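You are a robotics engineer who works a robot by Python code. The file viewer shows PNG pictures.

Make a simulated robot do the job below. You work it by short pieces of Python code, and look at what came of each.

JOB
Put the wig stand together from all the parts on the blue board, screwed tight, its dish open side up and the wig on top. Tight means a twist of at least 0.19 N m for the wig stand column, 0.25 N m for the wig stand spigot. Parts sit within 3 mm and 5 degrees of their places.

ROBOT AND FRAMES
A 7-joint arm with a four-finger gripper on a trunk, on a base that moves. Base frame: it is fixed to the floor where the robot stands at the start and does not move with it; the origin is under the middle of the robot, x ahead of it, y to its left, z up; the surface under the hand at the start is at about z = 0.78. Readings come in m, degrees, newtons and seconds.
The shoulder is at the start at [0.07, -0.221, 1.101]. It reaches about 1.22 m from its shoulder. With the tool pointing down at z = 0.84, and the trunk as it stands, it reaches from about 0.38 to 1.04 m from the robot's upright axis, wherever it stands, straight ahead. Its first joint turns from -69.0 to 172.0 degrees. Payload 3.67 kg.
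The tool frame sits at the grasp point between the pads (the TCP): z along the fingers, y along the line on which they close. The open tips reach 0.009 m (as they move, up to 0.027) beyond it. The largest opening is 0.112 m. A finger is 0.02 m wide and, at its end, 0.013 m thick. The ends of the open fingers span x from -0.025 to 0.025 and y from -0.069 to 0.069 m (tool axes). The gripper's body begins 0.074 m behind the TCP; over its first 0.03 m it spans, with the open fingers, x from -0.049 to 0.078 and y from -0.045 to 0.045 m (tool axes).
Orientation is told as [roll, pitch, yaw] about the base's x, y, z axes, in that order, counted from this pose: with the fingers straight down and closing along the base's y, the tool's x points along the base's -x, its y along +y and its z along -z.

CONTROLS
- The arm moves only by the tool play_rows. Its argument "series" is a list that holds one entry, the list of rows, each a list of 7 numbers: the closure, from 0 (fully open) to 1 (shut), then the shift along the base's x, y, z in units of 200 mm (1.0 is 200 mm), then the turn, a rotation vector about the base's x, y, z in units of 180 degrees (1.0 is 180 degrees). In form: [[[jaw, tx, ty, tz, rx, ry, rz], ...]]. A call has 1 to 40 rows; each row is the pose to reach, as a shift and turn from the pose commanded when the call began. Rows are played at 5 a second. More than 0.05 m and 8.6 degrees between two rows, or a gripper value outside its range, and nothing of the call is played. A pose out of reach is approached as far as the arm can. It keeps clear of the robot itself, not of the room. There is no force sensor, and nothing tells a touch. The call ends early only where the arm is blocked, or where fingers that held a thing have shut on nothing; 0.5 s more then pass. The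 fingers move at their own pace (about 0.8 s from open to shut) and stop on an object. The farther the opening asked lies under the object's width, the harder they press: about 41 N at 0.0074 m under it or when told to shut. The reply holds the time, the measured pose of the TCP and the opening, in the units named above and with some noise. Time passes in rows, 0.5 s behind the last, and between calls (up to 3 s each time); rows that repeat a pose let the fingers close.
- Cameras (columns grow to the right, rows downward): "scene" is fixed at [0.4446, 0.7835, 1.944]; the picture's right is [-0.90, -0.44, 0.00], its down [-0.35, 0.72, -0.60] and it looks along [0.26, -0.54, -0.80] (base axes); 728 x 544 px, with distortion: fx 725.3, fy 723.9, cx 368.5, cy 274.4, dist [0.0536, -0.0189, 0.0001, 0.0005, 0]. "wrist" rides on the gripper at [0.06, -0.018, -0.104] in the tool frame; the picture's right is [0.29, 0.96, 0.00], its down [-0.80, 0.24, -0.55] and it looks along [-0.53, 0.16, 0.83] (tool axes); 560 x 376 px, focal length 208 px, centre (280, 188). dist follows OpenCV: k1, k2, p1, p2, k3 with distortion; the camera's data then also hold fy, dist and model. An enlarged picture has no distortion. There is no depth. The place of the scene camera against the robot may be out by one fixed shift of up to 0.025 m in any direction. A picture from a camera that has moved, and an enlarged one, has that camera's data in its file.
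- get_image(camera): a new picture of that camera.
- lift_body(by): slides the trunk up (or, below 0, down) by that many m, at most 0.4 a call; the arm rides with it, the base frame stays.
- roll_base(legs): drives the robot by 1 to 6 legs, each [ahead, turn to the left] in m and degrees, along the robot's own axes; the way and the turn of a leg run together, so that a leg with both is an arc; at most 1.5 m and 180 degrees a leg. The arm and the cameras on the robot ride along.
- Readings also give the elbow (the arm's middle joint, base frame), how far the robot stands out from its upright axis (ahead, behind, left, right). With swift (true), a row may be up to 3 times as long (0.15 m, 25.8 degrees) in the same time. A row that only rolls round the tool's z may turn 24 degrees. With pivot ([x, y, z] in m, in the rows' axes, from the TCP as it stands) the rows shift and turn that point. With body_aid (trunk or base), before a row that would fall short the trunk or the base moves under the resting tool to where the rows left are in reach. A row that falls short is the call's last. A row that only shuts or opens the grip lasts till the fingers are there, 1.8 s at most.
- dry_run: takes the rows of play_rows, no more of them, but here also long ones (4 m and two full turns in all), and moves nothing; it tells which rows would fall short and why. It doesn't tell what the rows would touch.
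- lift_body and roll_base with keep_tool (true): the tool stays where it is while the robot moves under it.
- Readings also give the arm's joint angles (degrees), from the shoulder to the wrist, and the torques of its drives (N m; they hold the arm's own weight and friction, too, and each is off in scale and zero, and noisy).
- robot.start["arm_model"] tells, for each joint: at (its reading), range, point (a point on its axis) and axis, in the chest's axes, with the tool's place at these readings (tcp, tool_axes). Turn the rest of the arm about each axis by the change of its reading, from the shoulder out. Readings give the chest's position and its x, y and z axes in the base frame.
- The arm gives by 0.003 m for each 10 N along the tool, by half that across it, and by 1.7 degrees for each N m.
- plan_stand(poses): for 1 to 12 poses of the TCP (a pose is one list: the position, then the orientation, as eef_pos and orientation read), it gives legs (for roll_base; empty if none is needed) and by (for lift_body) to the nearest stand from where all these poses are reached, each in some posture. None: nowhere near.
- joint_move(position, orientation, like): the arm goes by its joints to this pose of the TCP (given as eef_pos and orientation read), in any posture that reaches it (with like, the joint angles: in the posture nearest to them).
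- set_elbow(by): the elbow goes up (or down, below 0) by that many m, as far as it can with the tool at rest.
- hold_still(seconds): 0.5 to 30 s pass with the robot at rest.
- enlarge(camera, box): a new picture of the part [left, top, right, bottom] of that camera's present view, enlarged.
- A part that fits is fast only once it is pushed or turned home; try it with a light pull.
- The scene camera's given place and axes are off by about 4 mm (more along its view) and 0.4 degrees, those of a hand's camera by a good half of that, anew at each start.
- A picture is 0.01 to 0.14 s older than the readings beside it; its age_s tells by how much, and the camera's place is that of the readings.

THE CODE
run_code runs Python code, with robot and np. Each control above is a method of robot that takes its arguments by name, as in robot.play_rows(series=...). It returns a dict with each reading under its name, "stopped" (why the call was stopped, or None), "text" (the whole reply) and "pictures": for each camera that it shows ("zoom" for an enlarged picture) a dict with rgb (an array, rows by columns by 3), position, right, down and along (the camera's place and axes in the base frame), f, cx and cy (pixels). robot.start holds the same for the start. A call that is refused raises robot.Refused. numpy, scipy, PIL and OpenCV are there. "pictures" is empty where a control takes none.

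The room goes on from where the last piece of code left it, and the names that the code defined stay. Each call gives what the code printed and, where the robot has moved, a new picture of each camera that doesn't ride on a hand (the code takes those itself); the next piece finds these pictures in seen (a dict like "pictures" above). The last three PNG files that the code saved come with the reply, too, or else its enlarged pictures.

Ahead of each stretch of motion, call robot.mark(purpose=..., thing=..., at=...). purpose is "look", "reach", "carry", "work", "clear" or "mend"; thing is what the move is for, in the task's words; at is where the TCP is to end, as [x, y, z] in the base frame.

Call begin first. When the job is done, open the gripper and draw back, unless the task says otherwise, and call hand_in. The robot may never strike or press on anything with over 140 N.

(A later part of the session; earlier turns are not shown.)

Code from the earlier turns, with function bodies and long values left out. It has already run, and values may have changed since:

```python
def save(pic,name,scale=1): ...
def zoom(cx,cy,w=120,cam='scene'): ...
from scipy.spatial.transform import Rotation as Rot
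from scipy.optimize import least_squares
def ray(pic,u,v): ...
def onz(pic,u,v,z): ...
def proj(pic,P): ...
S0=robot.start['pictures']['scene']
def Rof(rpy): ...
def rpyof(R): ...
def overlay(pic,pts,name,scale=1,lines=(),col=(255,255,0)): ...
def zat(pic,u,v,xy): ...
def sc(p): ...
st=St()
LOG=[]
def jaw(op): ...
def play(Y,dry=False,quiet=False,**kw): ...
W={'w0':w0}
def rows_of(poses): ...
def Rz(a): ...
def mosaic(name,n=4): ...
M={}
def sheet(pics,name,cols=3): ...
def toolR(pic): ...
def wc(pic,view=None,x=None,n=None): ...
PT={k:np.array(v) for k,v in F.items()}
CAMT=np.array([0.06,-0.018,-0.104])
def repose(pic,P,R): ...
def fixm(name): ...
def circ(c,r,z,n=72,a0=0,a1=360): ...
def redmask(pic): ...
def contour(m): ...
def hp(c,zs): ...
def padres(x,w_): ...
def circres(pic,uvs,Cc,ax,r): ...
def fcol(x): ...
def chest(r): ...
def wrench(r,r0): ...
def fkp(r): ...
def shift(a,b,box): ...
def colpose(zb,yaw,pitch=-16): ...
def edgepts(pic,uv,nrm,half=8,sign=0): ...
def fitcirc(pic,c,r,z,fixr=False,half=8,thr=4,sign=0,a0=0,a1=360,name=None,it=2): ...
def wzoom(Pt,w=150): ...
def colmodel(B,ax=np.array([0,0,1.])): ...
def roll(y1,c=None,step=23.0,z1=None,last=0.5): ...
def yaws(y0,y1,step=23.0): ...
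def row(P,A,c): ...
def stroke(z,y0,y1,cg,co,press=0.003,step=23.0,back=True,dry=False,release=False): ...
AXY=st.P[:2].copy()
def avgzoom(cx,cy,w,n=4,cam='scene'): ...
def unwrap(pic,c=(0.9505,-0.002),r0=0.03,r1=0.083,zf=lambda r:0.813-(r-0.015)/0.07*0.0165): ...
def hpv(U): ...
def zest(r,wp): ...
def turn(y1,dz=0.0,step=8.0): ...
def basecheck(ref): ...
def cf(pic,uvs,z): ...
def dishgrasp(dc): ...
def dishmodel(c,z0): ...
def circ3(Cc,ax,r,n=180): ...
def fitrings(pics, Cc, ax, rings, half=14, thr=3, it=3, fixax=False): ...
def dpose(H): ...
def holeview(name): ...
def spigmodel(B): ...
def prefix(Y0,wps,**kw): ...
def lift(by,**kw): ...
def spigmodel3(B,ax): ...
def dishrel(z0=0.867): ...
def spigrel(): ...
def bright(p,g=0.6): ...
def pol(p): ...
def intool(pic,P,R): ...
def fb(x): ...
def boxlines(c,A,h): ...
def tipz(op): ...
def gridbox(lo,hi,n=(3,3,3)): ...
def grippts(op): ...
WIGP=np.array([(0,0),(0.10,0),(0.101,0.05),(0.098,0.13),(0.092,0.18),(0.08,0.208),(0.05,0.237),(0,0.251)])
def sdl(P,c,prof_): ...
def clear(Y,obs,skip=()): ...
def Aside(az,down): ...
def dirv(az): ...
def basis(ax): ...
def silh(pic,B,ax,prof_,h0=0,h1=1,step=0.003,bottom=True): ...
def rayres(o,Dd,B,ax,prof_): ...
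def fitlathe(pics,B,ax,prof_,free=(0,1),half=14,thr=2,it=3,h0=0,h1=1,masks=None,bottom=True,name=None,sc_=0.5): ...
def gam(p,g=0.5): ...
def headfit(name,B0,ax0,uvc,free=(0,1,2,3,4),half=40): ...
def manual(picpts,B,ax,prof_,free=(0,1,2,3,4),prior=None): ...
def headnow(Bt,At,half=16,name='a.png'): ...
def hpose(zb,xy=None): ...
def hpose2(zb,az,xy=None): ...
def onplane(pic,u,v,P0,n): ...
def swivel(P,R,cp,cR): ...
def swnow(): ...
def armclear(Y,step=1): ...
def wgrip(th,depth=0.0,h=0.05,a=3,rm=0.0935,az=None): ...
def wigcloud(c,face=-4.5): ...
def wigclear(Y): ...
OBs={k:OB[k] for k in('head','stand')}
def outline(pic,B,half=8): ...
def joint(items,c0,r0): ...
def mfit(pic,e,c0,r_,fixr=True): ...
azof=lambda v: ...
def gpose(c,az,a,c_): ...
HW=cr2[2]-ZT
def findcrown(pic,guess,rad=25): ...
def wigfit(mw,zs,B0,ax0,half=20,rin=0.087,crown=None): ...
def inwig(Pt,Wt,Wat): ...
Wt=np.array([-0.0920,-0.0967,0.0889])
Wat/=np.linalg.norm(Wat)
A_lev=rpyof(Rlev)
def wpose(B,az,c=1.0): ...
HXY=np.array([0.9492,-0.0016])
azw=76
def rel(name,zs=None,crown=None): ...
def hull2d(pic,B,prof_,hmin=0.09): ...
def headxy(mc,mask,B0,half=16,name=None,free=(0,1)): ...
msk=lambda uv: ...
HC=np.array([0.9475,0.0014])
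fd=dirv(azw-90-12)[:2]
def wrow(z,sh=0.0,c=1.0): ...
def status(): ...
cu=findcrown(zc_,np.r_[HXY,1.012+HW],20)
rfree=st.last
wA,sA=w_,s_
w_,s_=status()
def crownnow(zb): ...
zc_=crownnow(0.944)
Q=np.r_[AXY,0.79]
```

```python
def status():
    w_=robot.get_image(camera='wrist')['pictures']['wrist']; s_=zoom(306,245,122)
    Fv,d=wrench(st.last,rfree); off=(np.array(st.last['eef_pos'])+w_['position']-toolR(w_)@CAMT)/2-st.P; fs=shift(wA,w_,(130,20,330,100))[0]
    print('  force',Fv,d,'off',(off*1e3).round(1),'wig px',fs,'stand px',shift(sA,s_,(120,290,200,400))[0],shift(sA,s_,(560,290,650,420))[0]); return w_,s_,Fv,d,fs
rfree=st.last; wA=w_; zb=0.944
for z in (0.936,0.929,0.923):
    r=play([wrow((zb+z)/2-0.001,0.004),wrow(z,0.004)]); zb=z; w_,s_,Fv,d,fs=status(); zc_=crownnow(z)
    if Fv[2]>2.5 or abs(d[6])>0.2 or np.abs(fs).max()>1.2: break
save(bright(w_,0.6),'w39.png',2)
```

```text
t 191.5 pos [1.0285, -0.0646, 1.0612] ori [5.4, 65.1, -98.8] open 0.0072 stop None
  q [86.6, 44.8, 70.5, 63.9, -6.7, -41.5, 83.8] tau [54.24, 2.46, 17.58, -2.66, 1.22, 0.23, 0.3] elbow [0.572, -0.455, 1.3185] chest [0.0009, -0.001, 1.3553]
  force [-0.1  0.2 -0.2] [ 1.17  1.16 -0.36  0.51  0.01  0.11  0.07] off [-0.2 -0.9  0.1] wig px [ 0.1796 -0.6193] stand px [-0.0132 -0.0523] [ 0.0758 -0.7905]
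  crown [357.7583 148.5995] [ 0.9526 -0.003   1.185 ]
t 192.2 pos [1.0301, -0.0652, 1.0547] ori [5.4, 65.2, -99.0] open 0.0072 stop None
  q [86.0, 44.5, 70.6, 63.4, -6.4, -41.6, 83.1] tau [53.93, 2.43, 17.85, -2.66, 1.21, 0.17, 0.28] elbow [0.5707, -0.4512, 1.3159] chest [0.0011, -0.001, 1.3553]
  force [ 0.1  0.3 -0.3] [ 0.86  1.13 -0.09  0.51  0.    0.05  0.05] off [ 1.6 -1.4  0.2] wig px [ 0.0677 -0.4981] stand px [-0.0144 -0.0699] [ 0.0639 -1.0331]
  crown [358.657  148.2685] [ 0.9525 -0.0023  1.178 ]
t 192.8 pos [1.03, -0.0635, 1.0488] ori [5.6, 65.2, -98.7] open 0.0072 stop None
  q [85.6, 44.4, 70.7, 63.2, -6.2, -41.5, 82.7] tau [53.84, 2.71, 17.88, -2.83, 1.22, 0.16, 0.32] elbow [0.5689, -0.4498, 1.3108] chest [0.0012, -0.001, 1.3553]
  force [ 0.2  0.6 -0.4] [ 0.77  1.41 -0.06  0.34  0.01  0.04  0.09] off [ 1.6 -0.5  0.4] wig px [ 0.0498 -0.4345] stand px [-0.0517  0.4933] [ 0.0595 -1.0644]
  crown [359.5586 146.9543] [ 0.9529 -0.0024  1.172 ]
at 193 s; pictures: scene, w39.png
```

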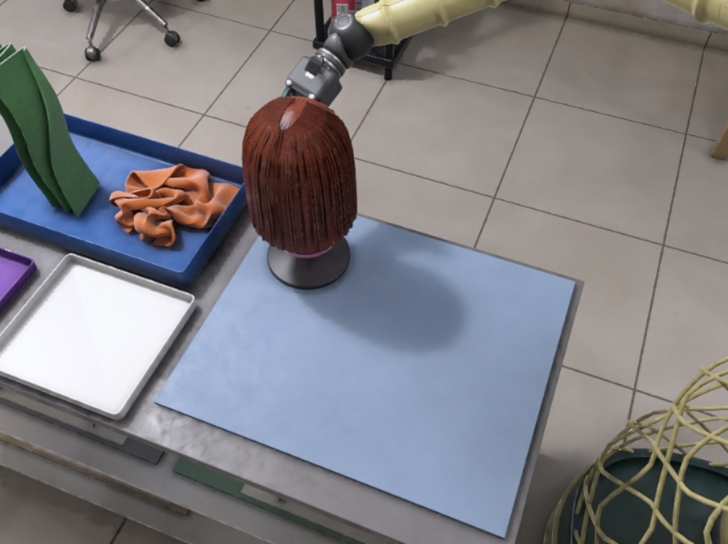

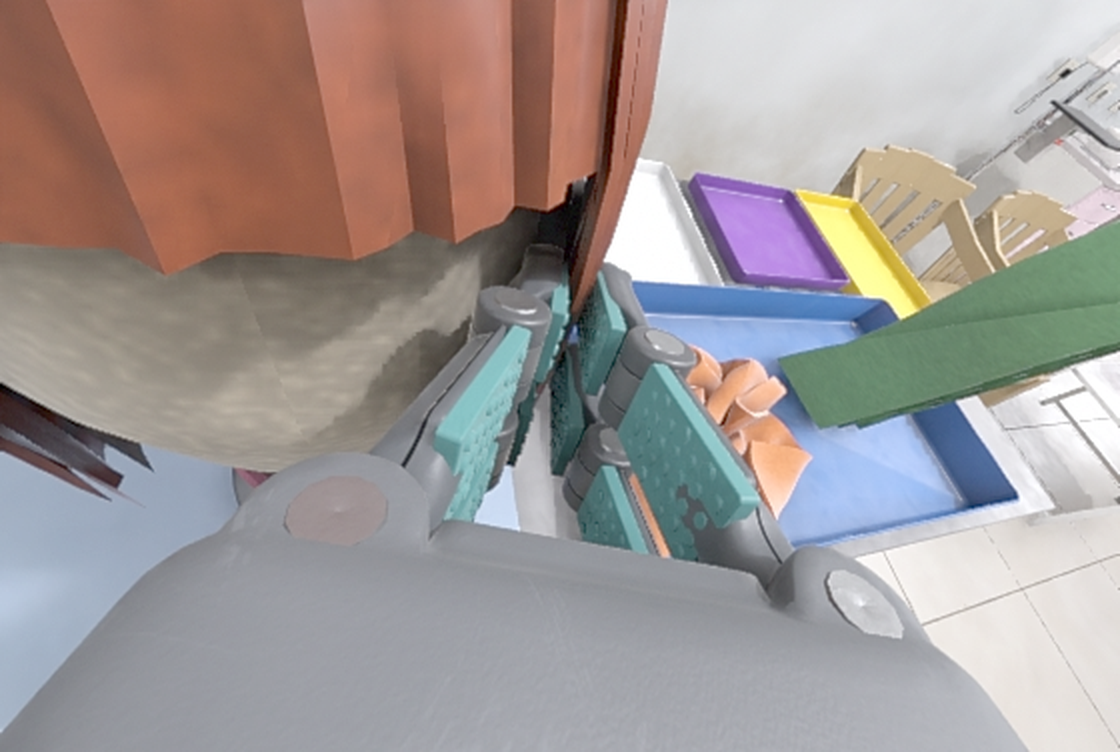

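```python
rfree=st.last; wA=w_; sA=s_
for z in (0.916,0.910,0.904,0.898):
    r=play([wrow((zb+z)/2-0.001,0.004),wrow(z,0.004)]); zb=z; w_,s_,Fv,d,fs=status(); zc_=crownnow(z)
    if Fv[2]>2.0 or abs(d[6])>0.2 or abs(d[5])>0.45 or np.abs(fs).max()>1.2: break
save(bright(w_,0.6),'w40.png',2)
```

```text
t 193.6 pos [1.0301, -0.0644, 1.0425] ori [5.5, 65.2, -98.7] open 0.0072 stop None
  q [85.0, 44.5, 71.7, 63.1, -7.1, -41.6, 83.0] tau [53.72, 2.37, 17.51, -2.94, 1.29, 0.09, 0.29] elbow [0.5679, -0.4524, 1.3031] chest [0.0019, -0.0001, 1.3504]
  force [ 0.2 -0.  -0. ] [-0.12 -0.34 -0.37 -0.11  0.07 -0.07 -0.03] off [ 1.2 -1.   1.9] wig px [ 0.0203 -0.4664] stand px [-0.0082  3.0492] [-0.0132 -0.1283]
  crown [357.4244 145.7983] [ 0.9531 -0.0038  1.165 ]
t 194.4 pos [1.0287, -0.0642, 1.0383] ori [4.9, 65.3, -99.3] open 0.0072 stop None
  q [84.5, 44.3, 71.8, 62.7, -6.7, -41.7, 82.6] tau [49.59, 2.83, 14.77, -2.59, 0.68, -0.05, 0.14] elbow [0.5713, -0.4493, 1.3036] chest [0.0014, -0.0001, 1.3504]
  force [1.4 0.6 4. ] [-4.25  0.12 -3.11  0.24 -0.54 -0.21 -0.18] off [ 0.3 -0.6  3. ] wig px [ 0.046  -0.4451] stand px [-0.0371  2.3401] [-0.0316 -0.177 ]
  crown [359.8045 138.2364] [ 0.9543 -0.0062  1.159 ]
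at 194 s; pictures: scene, w40.png
```

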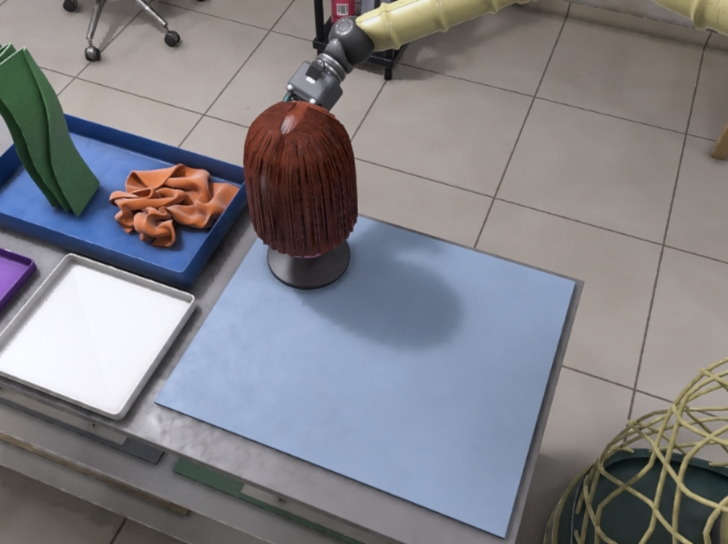

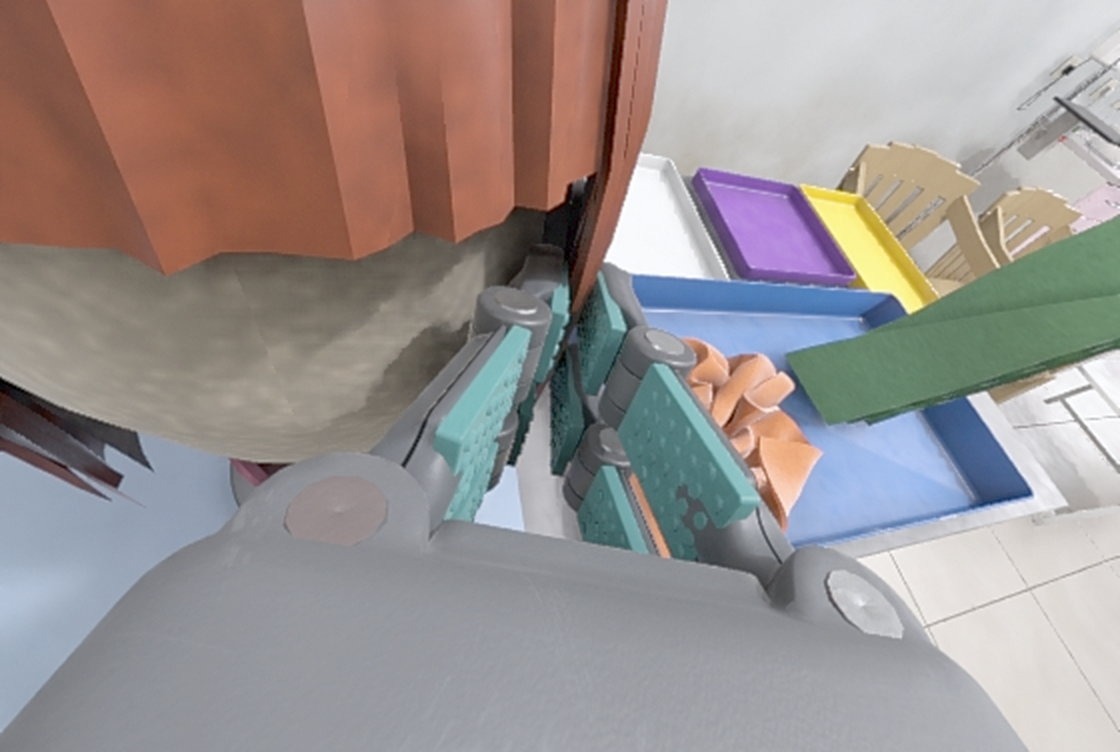

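```python
robot.mark(purpose='clear',thing='wig',at=(st.P-0.12*dirv(azw)+0.02*st.R[:,1]-[0,0,0.02]).round(4).tolist())
zc0=zoom(297,150,160)
r=play([row(st.P+0.0029*st.R[:,1]+[0,0,0.001],st.rpy,jaw(0.013))]); w_,s_,Fv,d,fs=status()
def crownz(z_,zs=np.arange(0.875,0.925,0.002)):
    g=np.r_[HXY+0.0015*fd,0.9+HW]; cu=findcrown(z_,g,48); p=zat(z_,*cu,(0.9493,-0.0021)); print('  crown px',cu,'over axis',p,'bottom z %.4f'%(p[2]-HW)); return cu
zc1=zoom(297,150,160); crownz(sc(zc0)); crownz(sc(zc1)); sheet([zc0,zc1],'zc.png',2); save(bright(w_,0.6),'w41.png',2)
```

```text
t 195.2 pos [1.0325, -0.0655, 1.0374] ori [6.8, 65.3, -97.6] open 0.0128 stop None
  q [84.4, 44.2, 72.0, 62.4, -6.7, -41.6, 81.9] tau [51.33, 2.94, 16.34, -1.91, 1.04, -0.03, 0.25] elbow [0.5701, -0.4503, 1.3002] chest [0.0015, -0.0002, 1.3504]
  force [ 1.1 -0.2  1.9] [-2.51  0.23 -1.54  0.92 -0.18 -0.19 -0.07] off [ 0.9 -1.2  1.6] wig px [ -6.6533 -10.2606] stand px [-0.0233 -0.0423] [-0.0099 -0.2923]
  crown px [351.5379 115.003 ] over axis [ 0.9509 -0.001   1.1643] bottom z 0.9154
scipy/ndimage/_measurements.py:1550: RuntimeWarning: invalid value encountered in scalar divide
  results = [sum_labels(input * grids[dir].astype(float), labels, index) / normalizer
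  crown px [nan nan] over axis [nan nan nan] bottom z nan
at 195 s; pictures: scene, zc.png, w41.png
```

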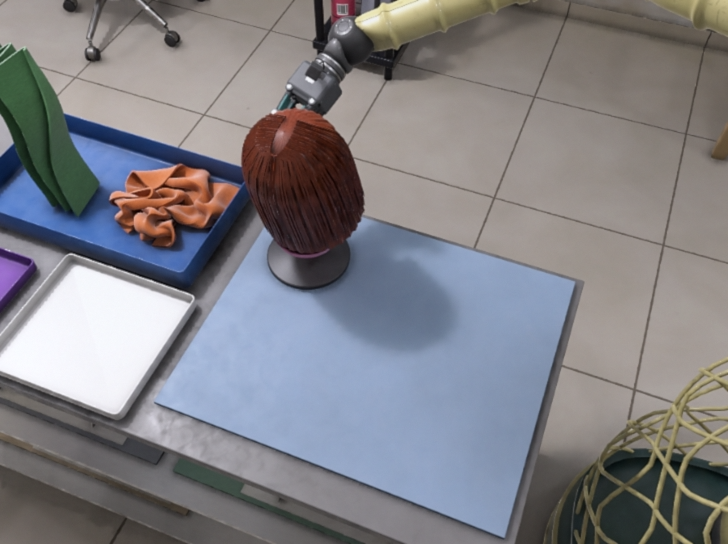

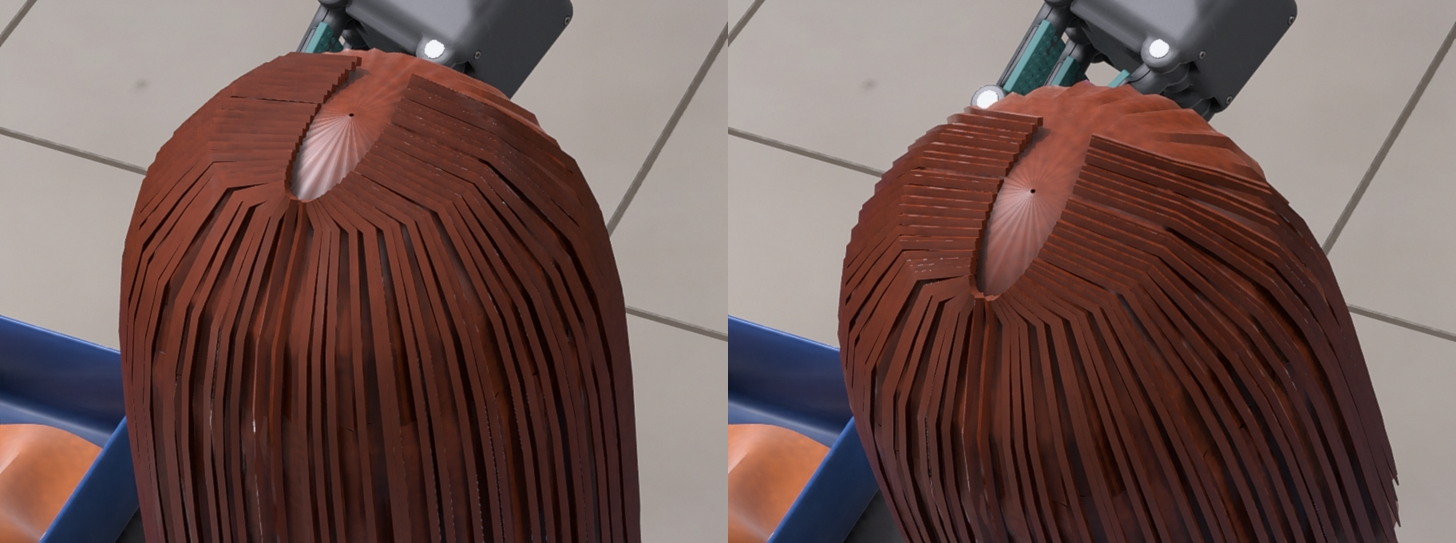

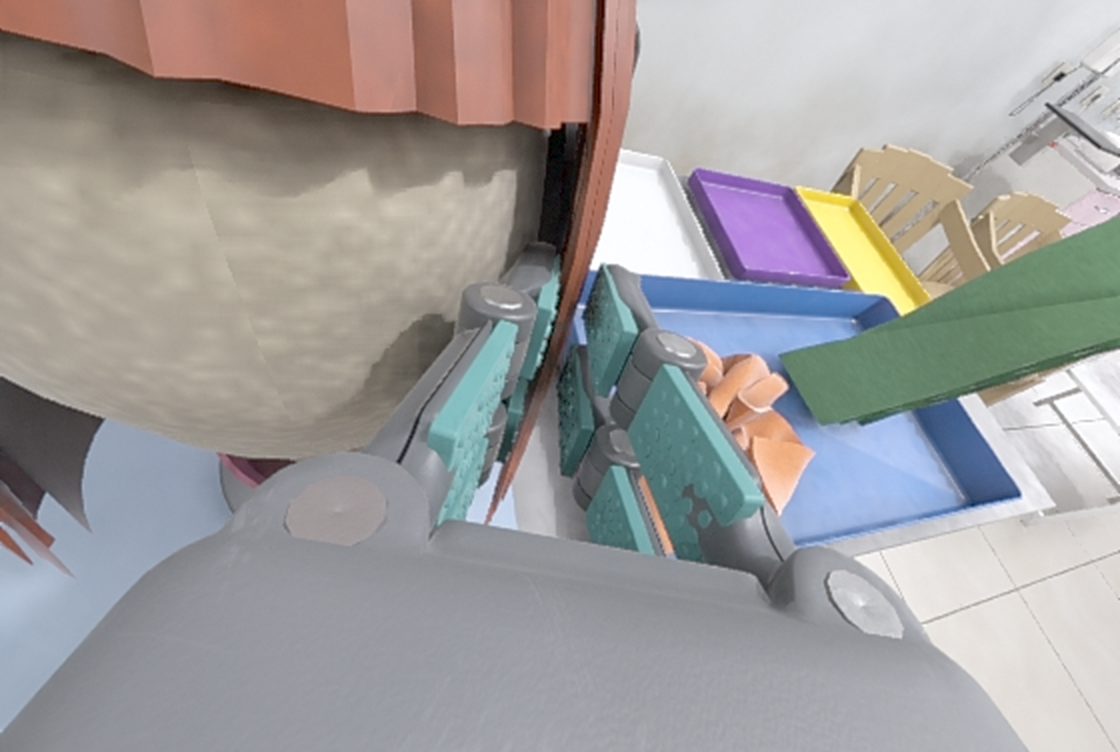

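```python
import inspect
print(WIGP)
z1=zoom(297,165,220); save(z1,'n01.png')
w_=robot.get_image(camera='wrist')['pictures']['wrist']; save(w_,'n02.png',2)
s_=robot.get_image(camera='scene')['pictures']['scene']; save(s_,'n03.png',1.5)
```

```text
[[0.    0.   ]
 [0.1   0.   ]
 [0.101 0.05 ]
 [0.098 0.13 ]
 [0.092 0.18 ]
 [0.08  0.208]
 [0.05  0.237]
 [0.    0.251]]
at 195 s; pictures: n01.png, n02.png, n03.png
```

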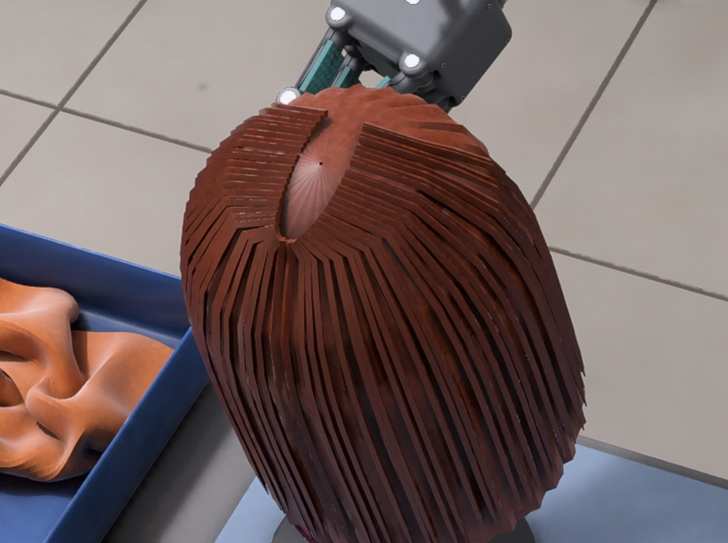

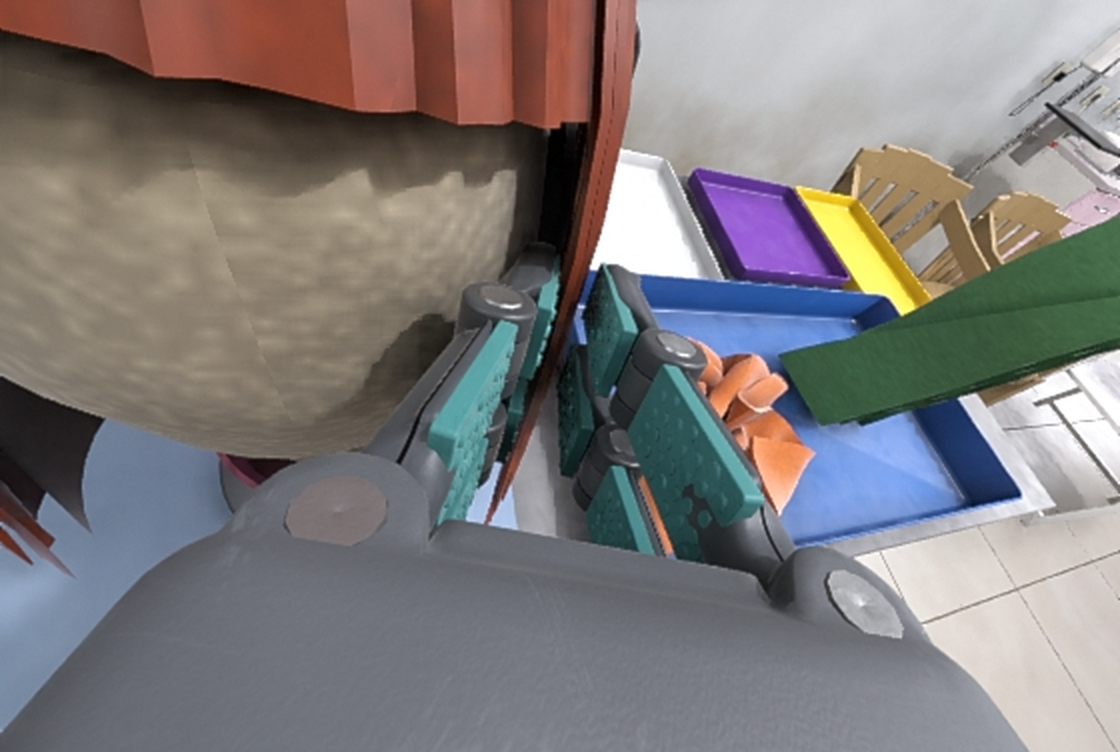

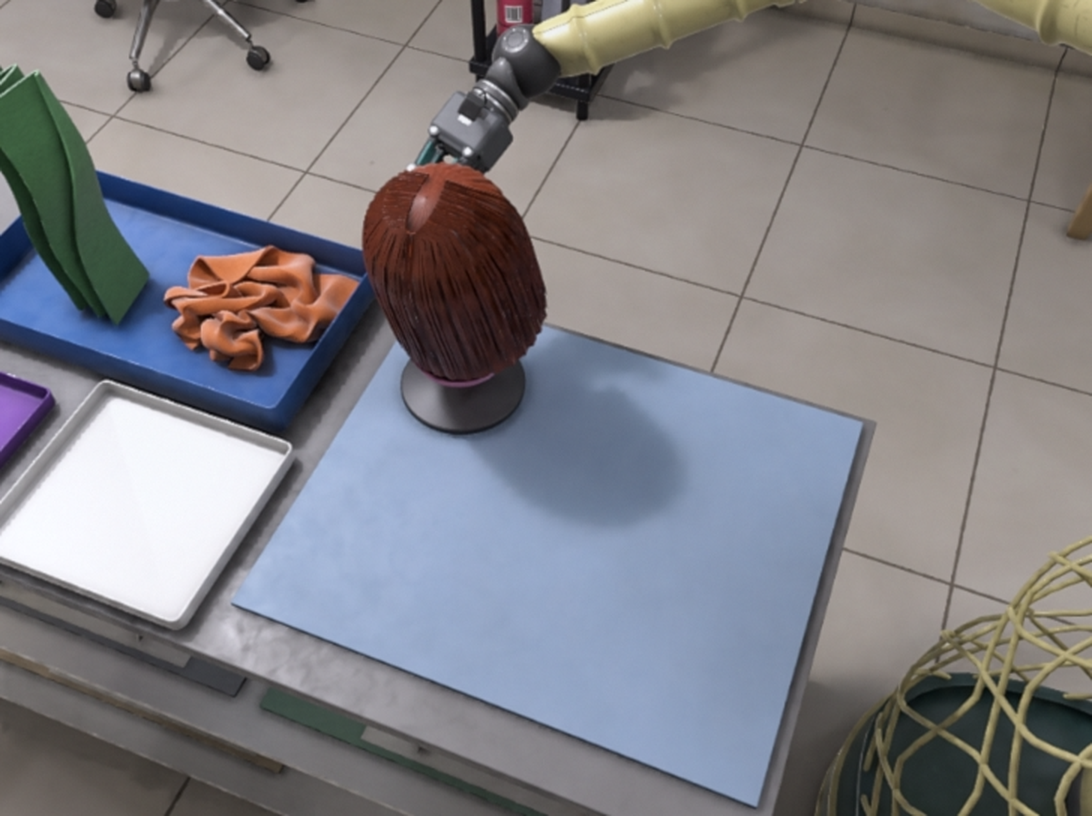

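```python
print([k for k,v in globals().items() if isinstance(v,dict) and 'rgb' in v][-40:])
print(list(M.keys())[-14:], list(W.keys())[-8:])
print(Wt,Wat,A_lev,azw,fd,HC)
for l in LOG[-8:]: print(l[0],l[1],l[2])
sheet([zc0,zc1],'n04.png',2)
save(wA,'n05.png',2)
```

```text
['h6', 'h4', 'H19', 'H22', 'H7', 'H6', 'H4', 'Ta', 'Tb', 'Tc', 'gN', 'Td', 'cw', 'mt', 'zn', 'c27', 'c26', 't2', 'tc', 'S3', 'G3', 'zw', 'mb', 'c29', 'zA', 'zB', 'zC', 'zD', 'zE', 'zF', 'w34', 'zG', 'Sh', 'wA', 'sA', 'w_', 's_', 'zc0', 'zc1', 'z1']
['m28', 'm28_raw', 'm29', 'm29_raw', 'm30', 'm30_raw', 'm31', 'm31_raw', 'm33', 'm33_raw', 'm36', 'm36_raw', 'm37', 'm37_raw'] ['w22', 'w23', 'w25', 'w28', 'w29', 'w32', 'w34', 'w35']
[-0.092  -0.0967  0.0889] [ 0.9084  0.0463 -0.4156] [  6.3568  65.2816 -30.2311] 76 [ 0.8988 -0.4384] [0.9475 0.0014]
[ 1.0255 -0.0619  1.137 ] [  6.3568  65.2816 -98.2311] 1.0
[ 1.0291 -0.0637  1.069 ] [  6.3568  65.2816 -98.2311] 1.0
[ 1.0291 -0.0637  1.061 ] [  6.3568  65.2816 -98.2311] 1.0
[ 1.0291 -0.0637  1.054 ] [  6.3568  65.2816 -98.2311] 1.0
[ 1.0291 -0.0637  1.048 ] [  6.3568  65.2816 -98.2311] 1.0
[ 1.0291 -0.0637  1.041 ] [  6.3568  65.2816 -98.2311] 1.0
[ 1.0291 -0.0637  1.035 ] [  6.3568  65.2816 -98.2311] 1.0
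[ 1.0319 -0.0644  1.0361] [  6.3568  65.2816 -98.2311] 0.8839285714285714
at 195 s; pictures: n04.png, n05.png
```

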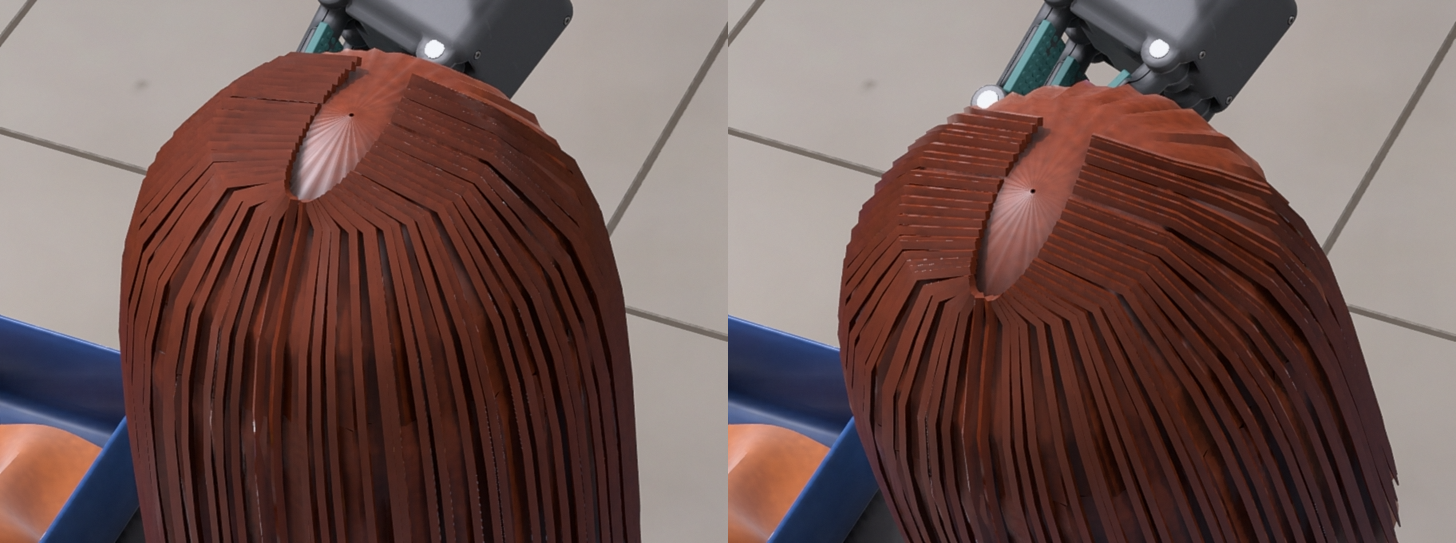

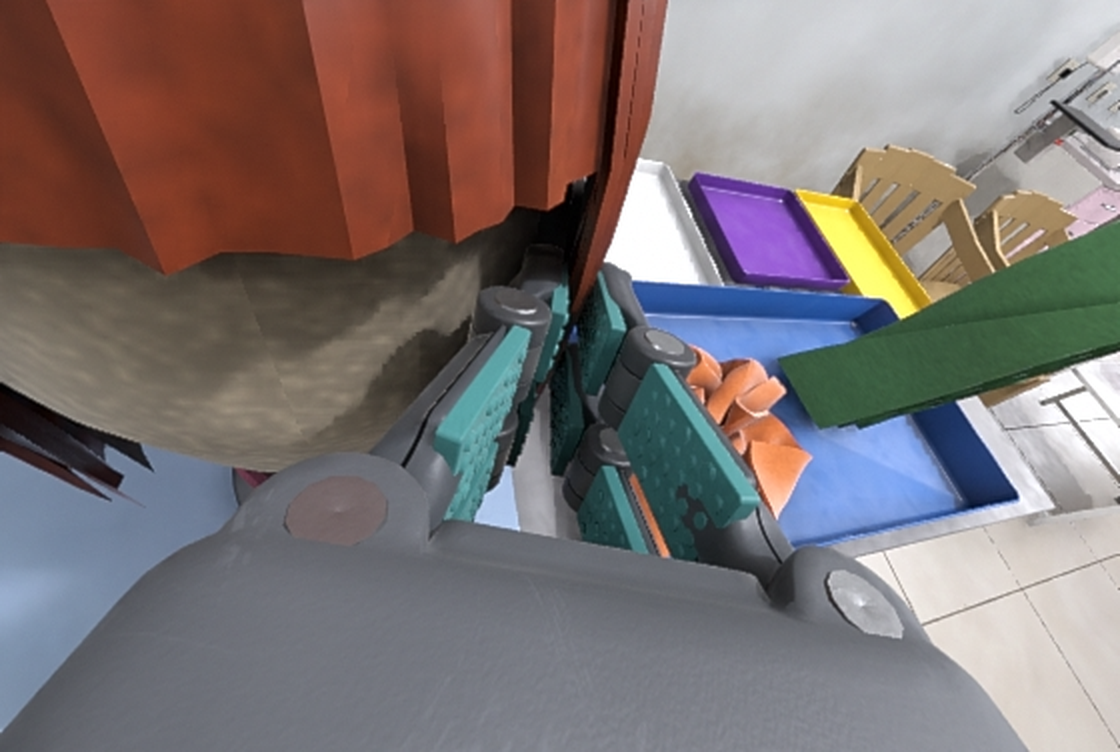

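```python
A0=np.array([6.3568,65.2816,-98.2311]); R0=Rof(A0)
BA=np.array([1.0291,-0.0637,1.069])+R0@Wt; axA=R0@Wat; print(BA,axA)
wAc=wc(repose(wA,np.array([1.0291,-0.0637,1.069]),R0))
wN=wc(repose(w_,st.P,R0))
def oncyl(pic,u,v,B,r):
    o,d=ray(pic,u,v); p=o[:2]-B[:2]; a=d[:2]@d[:2]; b=2*p@d[:2]; c=p@p-r*r; D=b*b-4*a*c
    t=(-b-np.sqrt(max(D,0)))/(2*a); return o+t*d
def onlathe(pic,u,v,B):
    o,d=ray(pic,u,v); ts=np.linspace(0.9,1.5,6000); P=o+ts[:,None]*d-B; r=np.hypot(P[:,0],P[:,1])
    ins=(P[:,2]<0.251)&(P[:,2]>0)&(r<np.interp(P[:,2],WIGP[1:,1],WIGP[1:,0])); return P[ins.argmax()]+B
FE=[]
for (a,b) in [((153,470),(91,535)),((143,506),(73,577)),((110,500),(33,565))]:
    o,d=ray(wAc,a[0]/2,a[1]/2); P=o+(BA[2]-o[2])/d[2]*d; FE.append((P-BA,'w',np.array(b)/2))
for (a,b) in [((165,273),(156,77)),((353,258),(356,110)),((455,242),(458,124)),((550,210),(549,127))]:
    FE.append((oncyl(wAc,a[0]/2,a[1]/2,BA,0.091)-BA,'w',np.array(b)/2))
B0=np.r_[BA[:2]+[0.0015,-0.0025],0.913]
for (a,b) in [((351.5,115),(304.5,191)),((298,199),(255,294)),((413,73),(361,136)),((360,58),(314,118))]:
    FE.append((onlathe(sc(zc0),*a,B0)-B0,'s',np.array(b)))
for f_ in FE: print(f_[0], np.hypot(*f_[0][:2]).round(4), np.degrees(np.arctan2(f_[0][1],f_[0][0])).round(1))
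def resw(x):
    Rw=Rot.from_rotvec(x[3:]).as_matrix(); out=[]
    for P,k,uv in FE:
        Q=x[:3]+Rw@P
        out+=list((proj(wN,Q)-uv) if k=='w' else (proj(sc(zc1),Q+[0.0015,-0.0025,0])-uv)*0.5)
    return np.array(out)
s=least_squares(resw,np.r_[B0,0,0,0]); print(s.x[:3],np.degrees(s.x[3:]),s.fun.round(1))
Bn=s.x[:3]; Rn=Rot.from_rotvec(s.x[3:]).as_matrix(); print('axis',Rn[:,2],'crown',Bn+Rn[:,2]*HW,'c138',Bn+Rn[:,2]*0.14)
```

```text
[ 0.9511 -0.0004  0.944 ] [ 0. -0.  1.]
[-0.0684 -0.0532  0.    ] 0.0867 -142.1
[-0.0674 -0.0687  0.    ] 0.0963 -134.5
[-0.0791 -0.0657  0.    ] 0.1028 -140.3
[ 0.0143 -0.0899  0.1807] 0.091 -80.9
[ 0.0314 -0.0854  0.1817] 0.091 -69.8
[ 0.0433 -0.08    0.1815] 0.091 -61.6
[ 0.0578 -0.0703  0.1818] 0.091 -50.6
[-0.0011  0.0011  0.2505] 0.0016 136.7
[0.0006 0.0381 0.2403] 0.0381 89.1
[-0.0035 -0.0388  0.2401] 0.039 -95.2
[ 0.0187 -0.0385  0.239 ] 0.0428 -64.2
[ 0.948  -0.032   0.9054] [-14.3102   1.8921  -1.0305] [ 1.2 -0.4 -0.5 -0.3  0.1  2.5  1.6  1.1 -0.9 -1.4 -1.5 -0.5 -2.3  0.2 -2.5  2.3 -1.  -1.   1.6 -3.7 -0.8 -2.2]
axis [0.0349 0.2468 0.9684] crown [0.9567 0.0295 1.1465] c138 [0.9529 0.0026 1.041 ]
at 195 s; pictures: none, as the robot has not moved
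```

```python
z2=zoom(306,235,130); overlay(sc(z2),[],'n06.png',1.5,lines=[circ(np.array(AXY),0.066,0.879,100,0,360), np.array([Bn+[0.0015,-0.0025,0]+Rn@p for p in circ(np.zeros(2),0.099,0,100,-35,225)])]); 
save(gam(z2) if True else z2,'n07.png',1.5)
m=mosaic('m42'); print(fixm('m42')); save(M['m42'],'n08.png',0.7)
```

```text
mosaic m42 10.1 s [0. 0. 0.] (829.9, 1120.0, 752.0) (829.9, 1120.0, 752.0)
(array([ 1.0324, -0.065 ,  1.0369]), array([ 21.5519,  48.071 , -61.9727]))
at 195 s; pictures: n06.png, n07.png, n08.png
```

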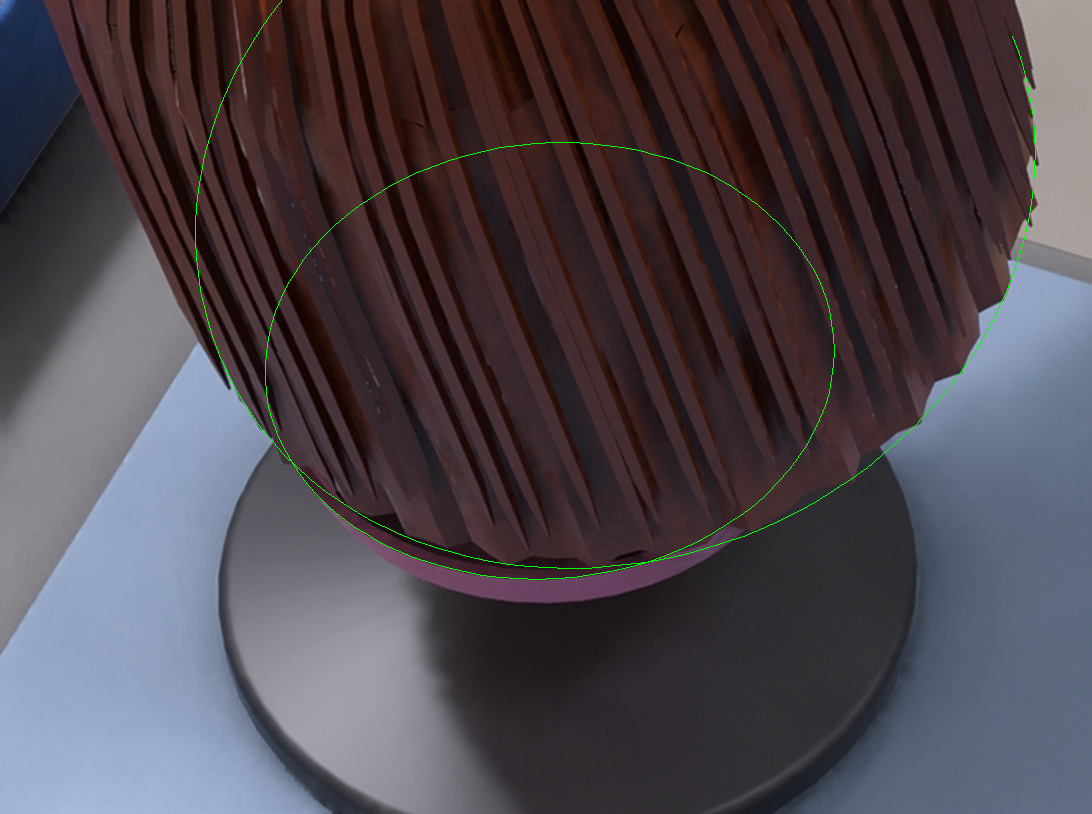

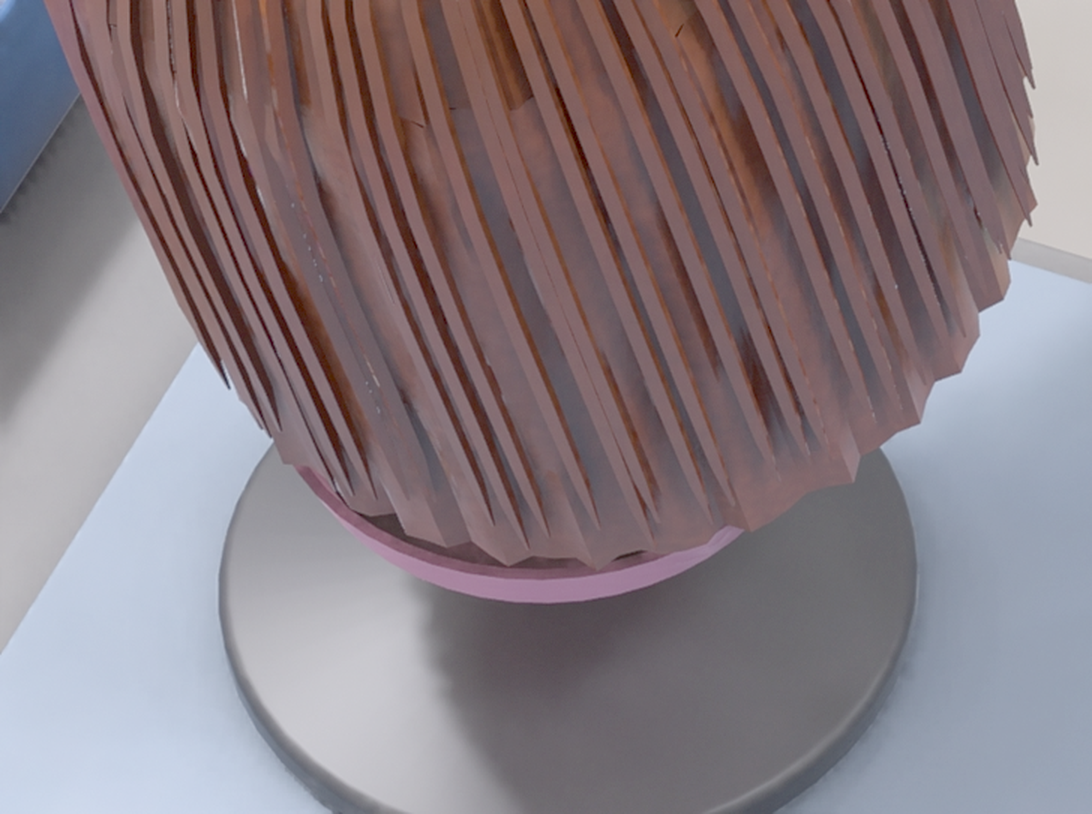

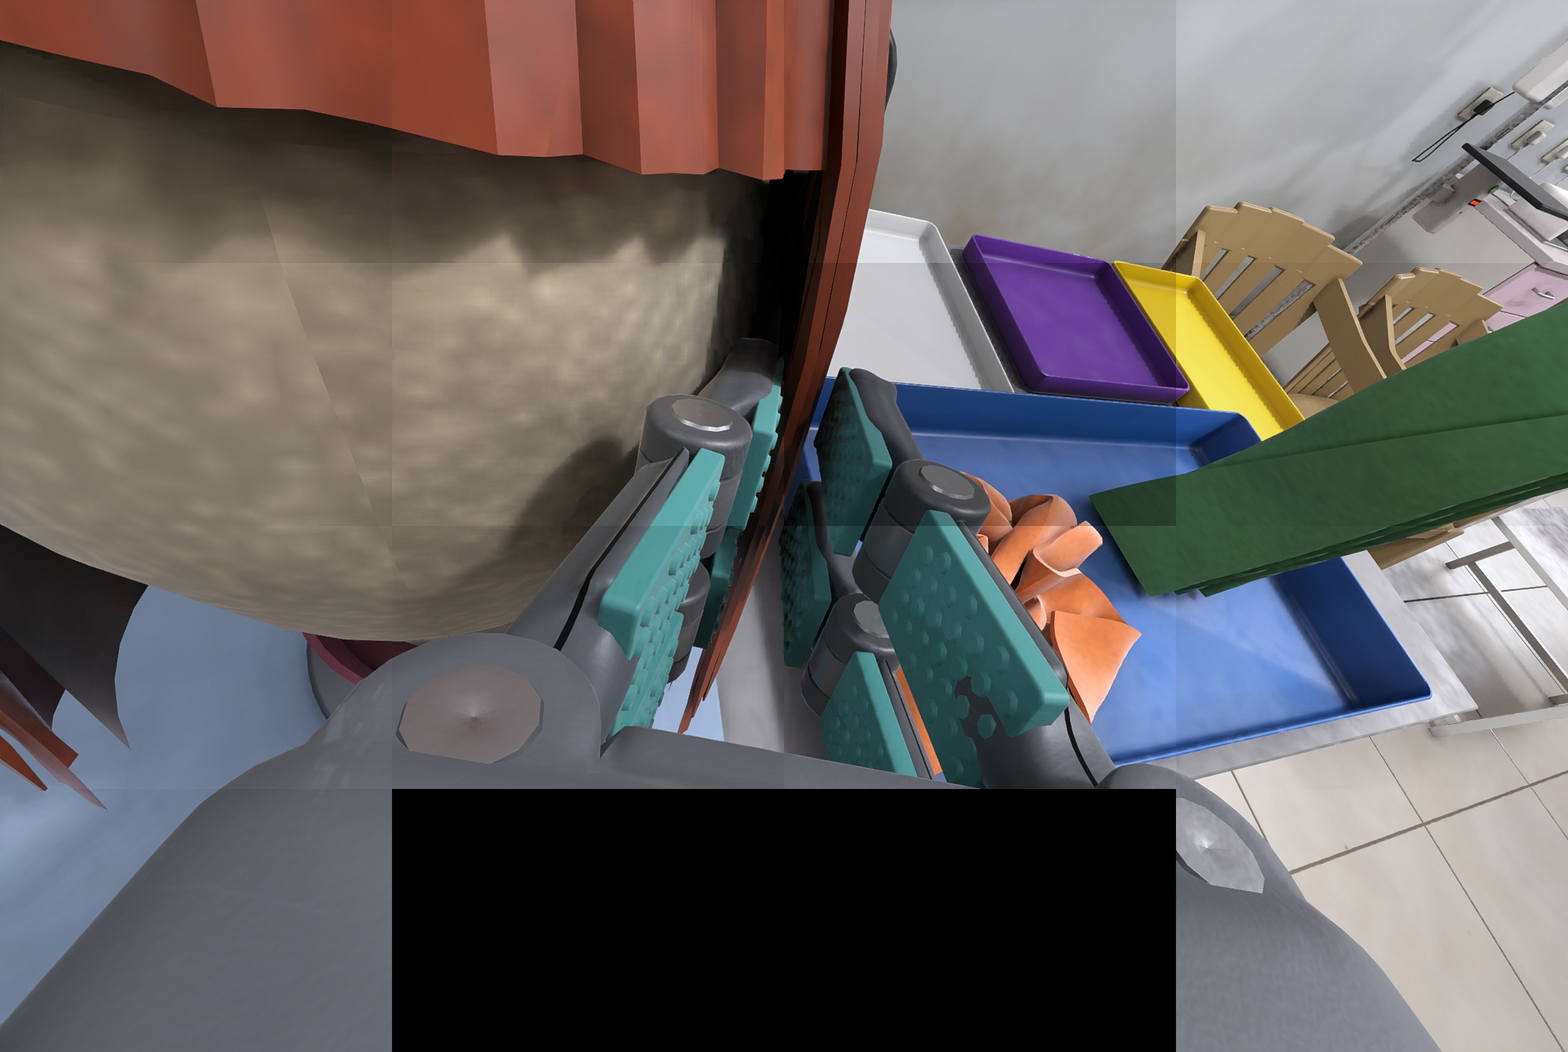

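```python
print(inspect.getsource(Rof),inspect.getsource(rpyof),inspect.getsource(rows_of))
import types
mine={'A0','R0','BA','axA','wAc','wN','FE','B0','s','Bn','Rn','z1','z2','m','o','d','P','a','b','f_','n','f','oncyl','onlathe','resw'}
def gl(code):
    import dis
    out={i.argval for i in dis.get_instructions(code) if i.opname=='LOAD_GLOBAL'}
    for c_ in code.co_consts:
        if isinstance(c_,types.CodeType): out|=gl(c_)
    return out
for k,v in list(globals().items()):
    if isinstance(v,types.FunctionType) and v.__globals__ is globals():
        u=gl(v.__code__)&mine
        if u: print(k,u)
```

```text
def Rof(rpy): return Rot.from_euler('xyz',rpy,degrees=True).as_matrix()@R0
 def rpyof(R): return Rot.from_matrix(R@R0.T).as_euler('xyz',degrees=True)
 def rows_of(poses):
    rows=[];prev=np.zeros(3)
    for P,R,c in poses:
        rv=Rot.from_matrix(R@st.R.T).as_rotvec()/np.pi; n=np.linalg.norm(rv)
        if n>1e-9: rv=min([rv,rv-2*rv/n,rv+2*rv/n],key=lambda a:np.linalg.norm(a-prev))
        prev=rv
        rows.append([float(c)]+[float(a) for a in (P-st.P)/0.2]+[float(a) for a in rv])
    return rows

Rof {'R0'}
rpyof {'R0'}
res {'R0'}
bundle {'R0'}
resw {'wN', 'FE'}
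at 195 s; pictures: none, as the robot has not moved
```

```python
RG=R0.copy(); R0=np.diag([-1.,1,-1])
print(np.abs(Rof(st.rpy)-st.R).max(), np.abs(RG-st.R).max(), st.last['orientation'], st.last['eef_pos'])
m=mosaic('m42'); print(fixm('m42'))
print(st.R)
G=grippts(0.013)
HCc=np.array([0.9485,0.0])
for nm in ('dist+','dist-'):
    Pw=G[nm]@st.R.T+st.P
    print(nm,'r from head axis',np.hypot(*(Pw[:,:2]-HCc).T).min(),'z',Pw[:,2].min(),Pw[:,2].max())
for c_ in [(0.025,0,0.026),(-0.025,0,0.026),(0.025,0,-0.017),(-0.025,0,-0.017)]:
    q=Rn.T@(st.P+st.R@np.array(c_)-Bn); print(c_,st.P+st.R@np.array(c_),'wig r,az,h',np.hypot(*q[:2]).round(4),np.degrees(np.arctan2(q[1],q[0])).round(1),q[2].round(4))
    q=(np.array([1.0291,-0.0637,1.069])+st.R@np.array(c_)-BA); print('    before',np.hypot(*q[:2]).round(4),np.degrees(np.arctan2(q[1],q[0])).round(1),q[2].round(4))
print(OBs)
```

```text
0.0 6.41613784491124e-07 [6.8, 65.3, -97.6] [1.0325, -0.0655, 1.0374]
mosaic m42 9.8 s [0. 0. 0.] (829.9, 1120.0, 752.0) (829.9, 1120.0, 752.0)
(array([ 1.0324, -0.065 ,  1.0369]), array([  6.6853,  65.2279, -97.8321]))
[[ 0.0599  0.9692  0.2388]
 [ 0.4139 -0.2418  0.8776]
 [ 0.9084  0.0463 -0.4156]]
dist+ r from head axis 0.10276038137801291 z 1.0027337343145055 1.0624687136732063
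dist- r from head axis 0.07688956926473031 z 1.0015299689884662 1.061264948347167
(0.025, 0, 0.026) [ 1.0396 -0.0312  1.048 ] wig r,az,h 0.0934 -20.9 0.1415
    before 0.0909 -19.4 0.1369
(-0.025, 0, 0.026) [ 1.0366 -0.0519  1.0026] wig r,az,h 0.0958 -26.1 0.0923
    before 0.0971 -31.6 0.0915
(0.025, 0, -0.017) [ 1.0293 -0.069   1.0659] wig r,az,h 0.1073 -43.9 0.1491
    before 0.1015 -42.0 0.1548
(-0.025, 0, -0.017) [ 1.0263 -0.0897  1.0205] wig r,az,h 0.1128 -47.6 0.0999
    before 0.1144 -50.7 0.1093
{'head': (array([ 0.9492, -0.0016,  0.8803]), array([[0.    , 0.    ],
       [0.0457, 0.    ],
       [0.0445, 0.036 ],
       [0.0452, 0.041 ],
       [0.049 , 0.048 ],
       [0.0577, 0.064 ],
       [0.0667, 0.08  ],
       [0.07  , 0.088 ],
       [0.073 , 0.096 ],
       [0.078 , 0.12  ],
       [0.0808, 0.135 ],
       [0.082 , 0.148 ],
       [0.0812, 0.162 ],
       [0.0793, 0.176 ],
       [0.0768, 0.188 ],
       [0.0733, 0.2   ],
       [0.0695, 0.208 ],
       [0.064 , 0.216 ],
       [0.055 , 0.224 ],
       [0.04  , 0.233 ],
       [0.    , 0.242 ]])), 'stand': (array([ 0.9496, -0.0014,  0.788 ]), array([[0.    , 0.    ],
       [0.086 , 0.    ],
       [0.086 , 0.009 ],
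       [0.017 , 0.025 ],
       [0.017 , 0.075 ],
       [0.06  , 0.075 ],
       [0.066 , 0.091 ],
       [0.0125, 0.092 ],
       [0.0125, 0.12  ],
       [0.008 , 0.141 ],
       [0.    , 0.141 ]]))}
at 195 s; pictures: 718_zoom.png, 719_zoom.png, 720_zoom.png
```

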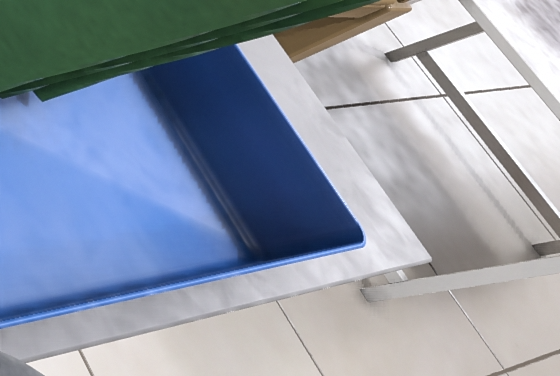

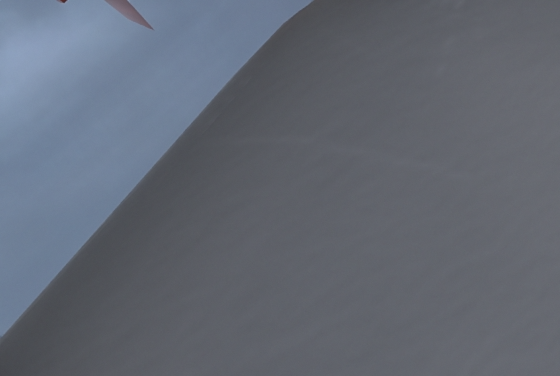

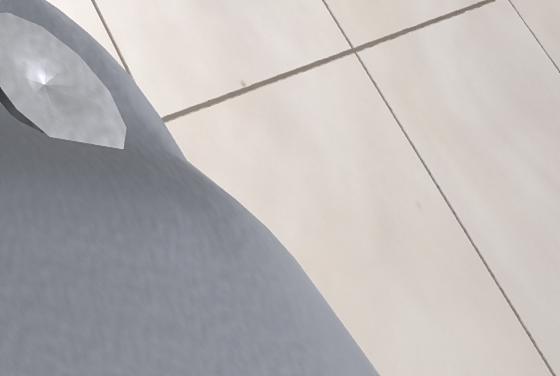

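```python
ty=st.R[:,1]; tz=st.R[:,2]; axn=Rn[:,2]
yw=Rn.T@ty; print('tool y in wig frame az,el',np.degrees(np.arctan2(yw[1],yw[0])),np.degrees(np.arcsin(yw[2])))
nW=np.array([np.cos(np.radians(-11)),np.sin(np.radians(-11)),0]); tW=np.cross([0,0,1],nW)
def inwig(P,R,B,Rw):
    for c_ in [(0.025,0,0.026),(-0.025,0,0.026)]:
        q=Rw.T@(P+R@np.array(c_)-B); print('   corner rho,s,h',round(q@nW,4),round(q@tW,4),round(q[2],4))
inwig(st.P,st.R,Bn,Rn)
PL=st.P-0.071*axn+0.004*(Rn@tW); inwig(PL,st.R,Bn,Rn)
Y=[]
for u,out,op in [(0.08,0.0003,0.013),(0.22,0.0012,0.0165),(0.40,0.002,0.020),(0.60,0.002,0.0235),(0.78,0.0012,0.0235),(0.92,0.0004,0.0235),(1,0,0.0235)]:
    Y.append(row(st.P-0.071*axn*u+0.004*(Rn@tW)*max(0,2*u-1)+out*ty,st.rpy,jaw(op)))
Y=np.array(Y)
clear([row(st.P,st.rpy,st.c)],OBs)
for y in Y: clear([y],OBs)
# final seated pose
Rfix=Rot.align_vectors([[0,0,1]],[axn])[0].as_matrix()
BS=np.r_[HCc,0.881]; PS=BS+Rfix@(PL-Bn); AS=rpyof(Rfix@st.R); print(PS,AS,(Rfix@st.R))
clear([row(PS,AS,jaw(0.025))],OBs)
play(np.r_[Y,[row(PS,AS,1)],[row(PS-0.1*(Rfix@tz),AS,0.7)]],dry=True)
s0=sc(robot.get_image(camera='scene')['pictures']['scene'])
for uv in [(366/1.5,278/1.5),(270/1.5,410/1.5),(100/1.5,172/1.5),(365/1.5,250/1.5)]: print(onz(s0,*uv,0.83))
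```

```text
tool y in wig frame az,el -13.444790788598182 1.08772836659221
   corner rho,s,h 0.092 -0.016 0.1415
   corner rho,s,h 0.0925 -0.025 0.0923
   corner rho,s,h 0.092 -0.012 0.0705
   corner rho,s,h 0.0925 -0.021 0.0213
{'head': (-0.0049, 'dist-', 0), 'stand': (0.1036, 'dist-', 0), 'table': (0.2135, 'dist-', 0)}
{'head': (-0.005, 'dist-', 0), 'stand': (0.1005, 'dist-', 0), 'table': (0.208, 'dist-', 0)}
{'head': (-0.0058, 'dist-', 0), 'stand': (0.0945, 'dist-', 0), 'table': (0.1983, 'dist-', 0)}
{'head': (-0.0053, 'dist-', 0), 'stand': (0.0881, 'dist-', 0), 'table': (0.1859, 'dist-', 0)}
{'head': (-0.0039, 'dist-', 0), 'stand': (0.0817, 'dist-', 0), 'table': (0.1718, 'dist-', 0)}
{'head': (-0.0015, 'dist-', 0), 'stand': (0.0704, 'dist-', 0), 'table': (0.159, 'dist-', 0)}
{'head': (0.0004, 'dist-', 0), 'stand': (0.0608, 'dist-', 0), 'table': (0.1491, 'dist-', 0)}
{'head': (0.0015, 'dist-', 0), 'stand': (0.0555, 'dist-', 0), 'table': (0.1434, 'dist-', 0)}
[ 1.0288 -0.0601  0.9315] [  6.1039  79.7159 -98.4742] [[ 0.0263  0.9681  0.2493]
 [ 0.1766 -0.25    0.952 ]
 [ 0.9839  0.019  -0.1775]]
{'head': (0.0026, 'prox-', 0), 'stand': (0.0228, 'dist-', 0), 'table': (0.1101, 'box', 0)}
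9 rows; every row is in reach
[ 1.1491 -0.0819  0.83  ]
[1.1365 0.1717 0.83  ]
[ 1.6258 -0.091   0.83  ]
[ 1.1796 -0.1286  0.83  ]
at 195 s; pictures: scene
```

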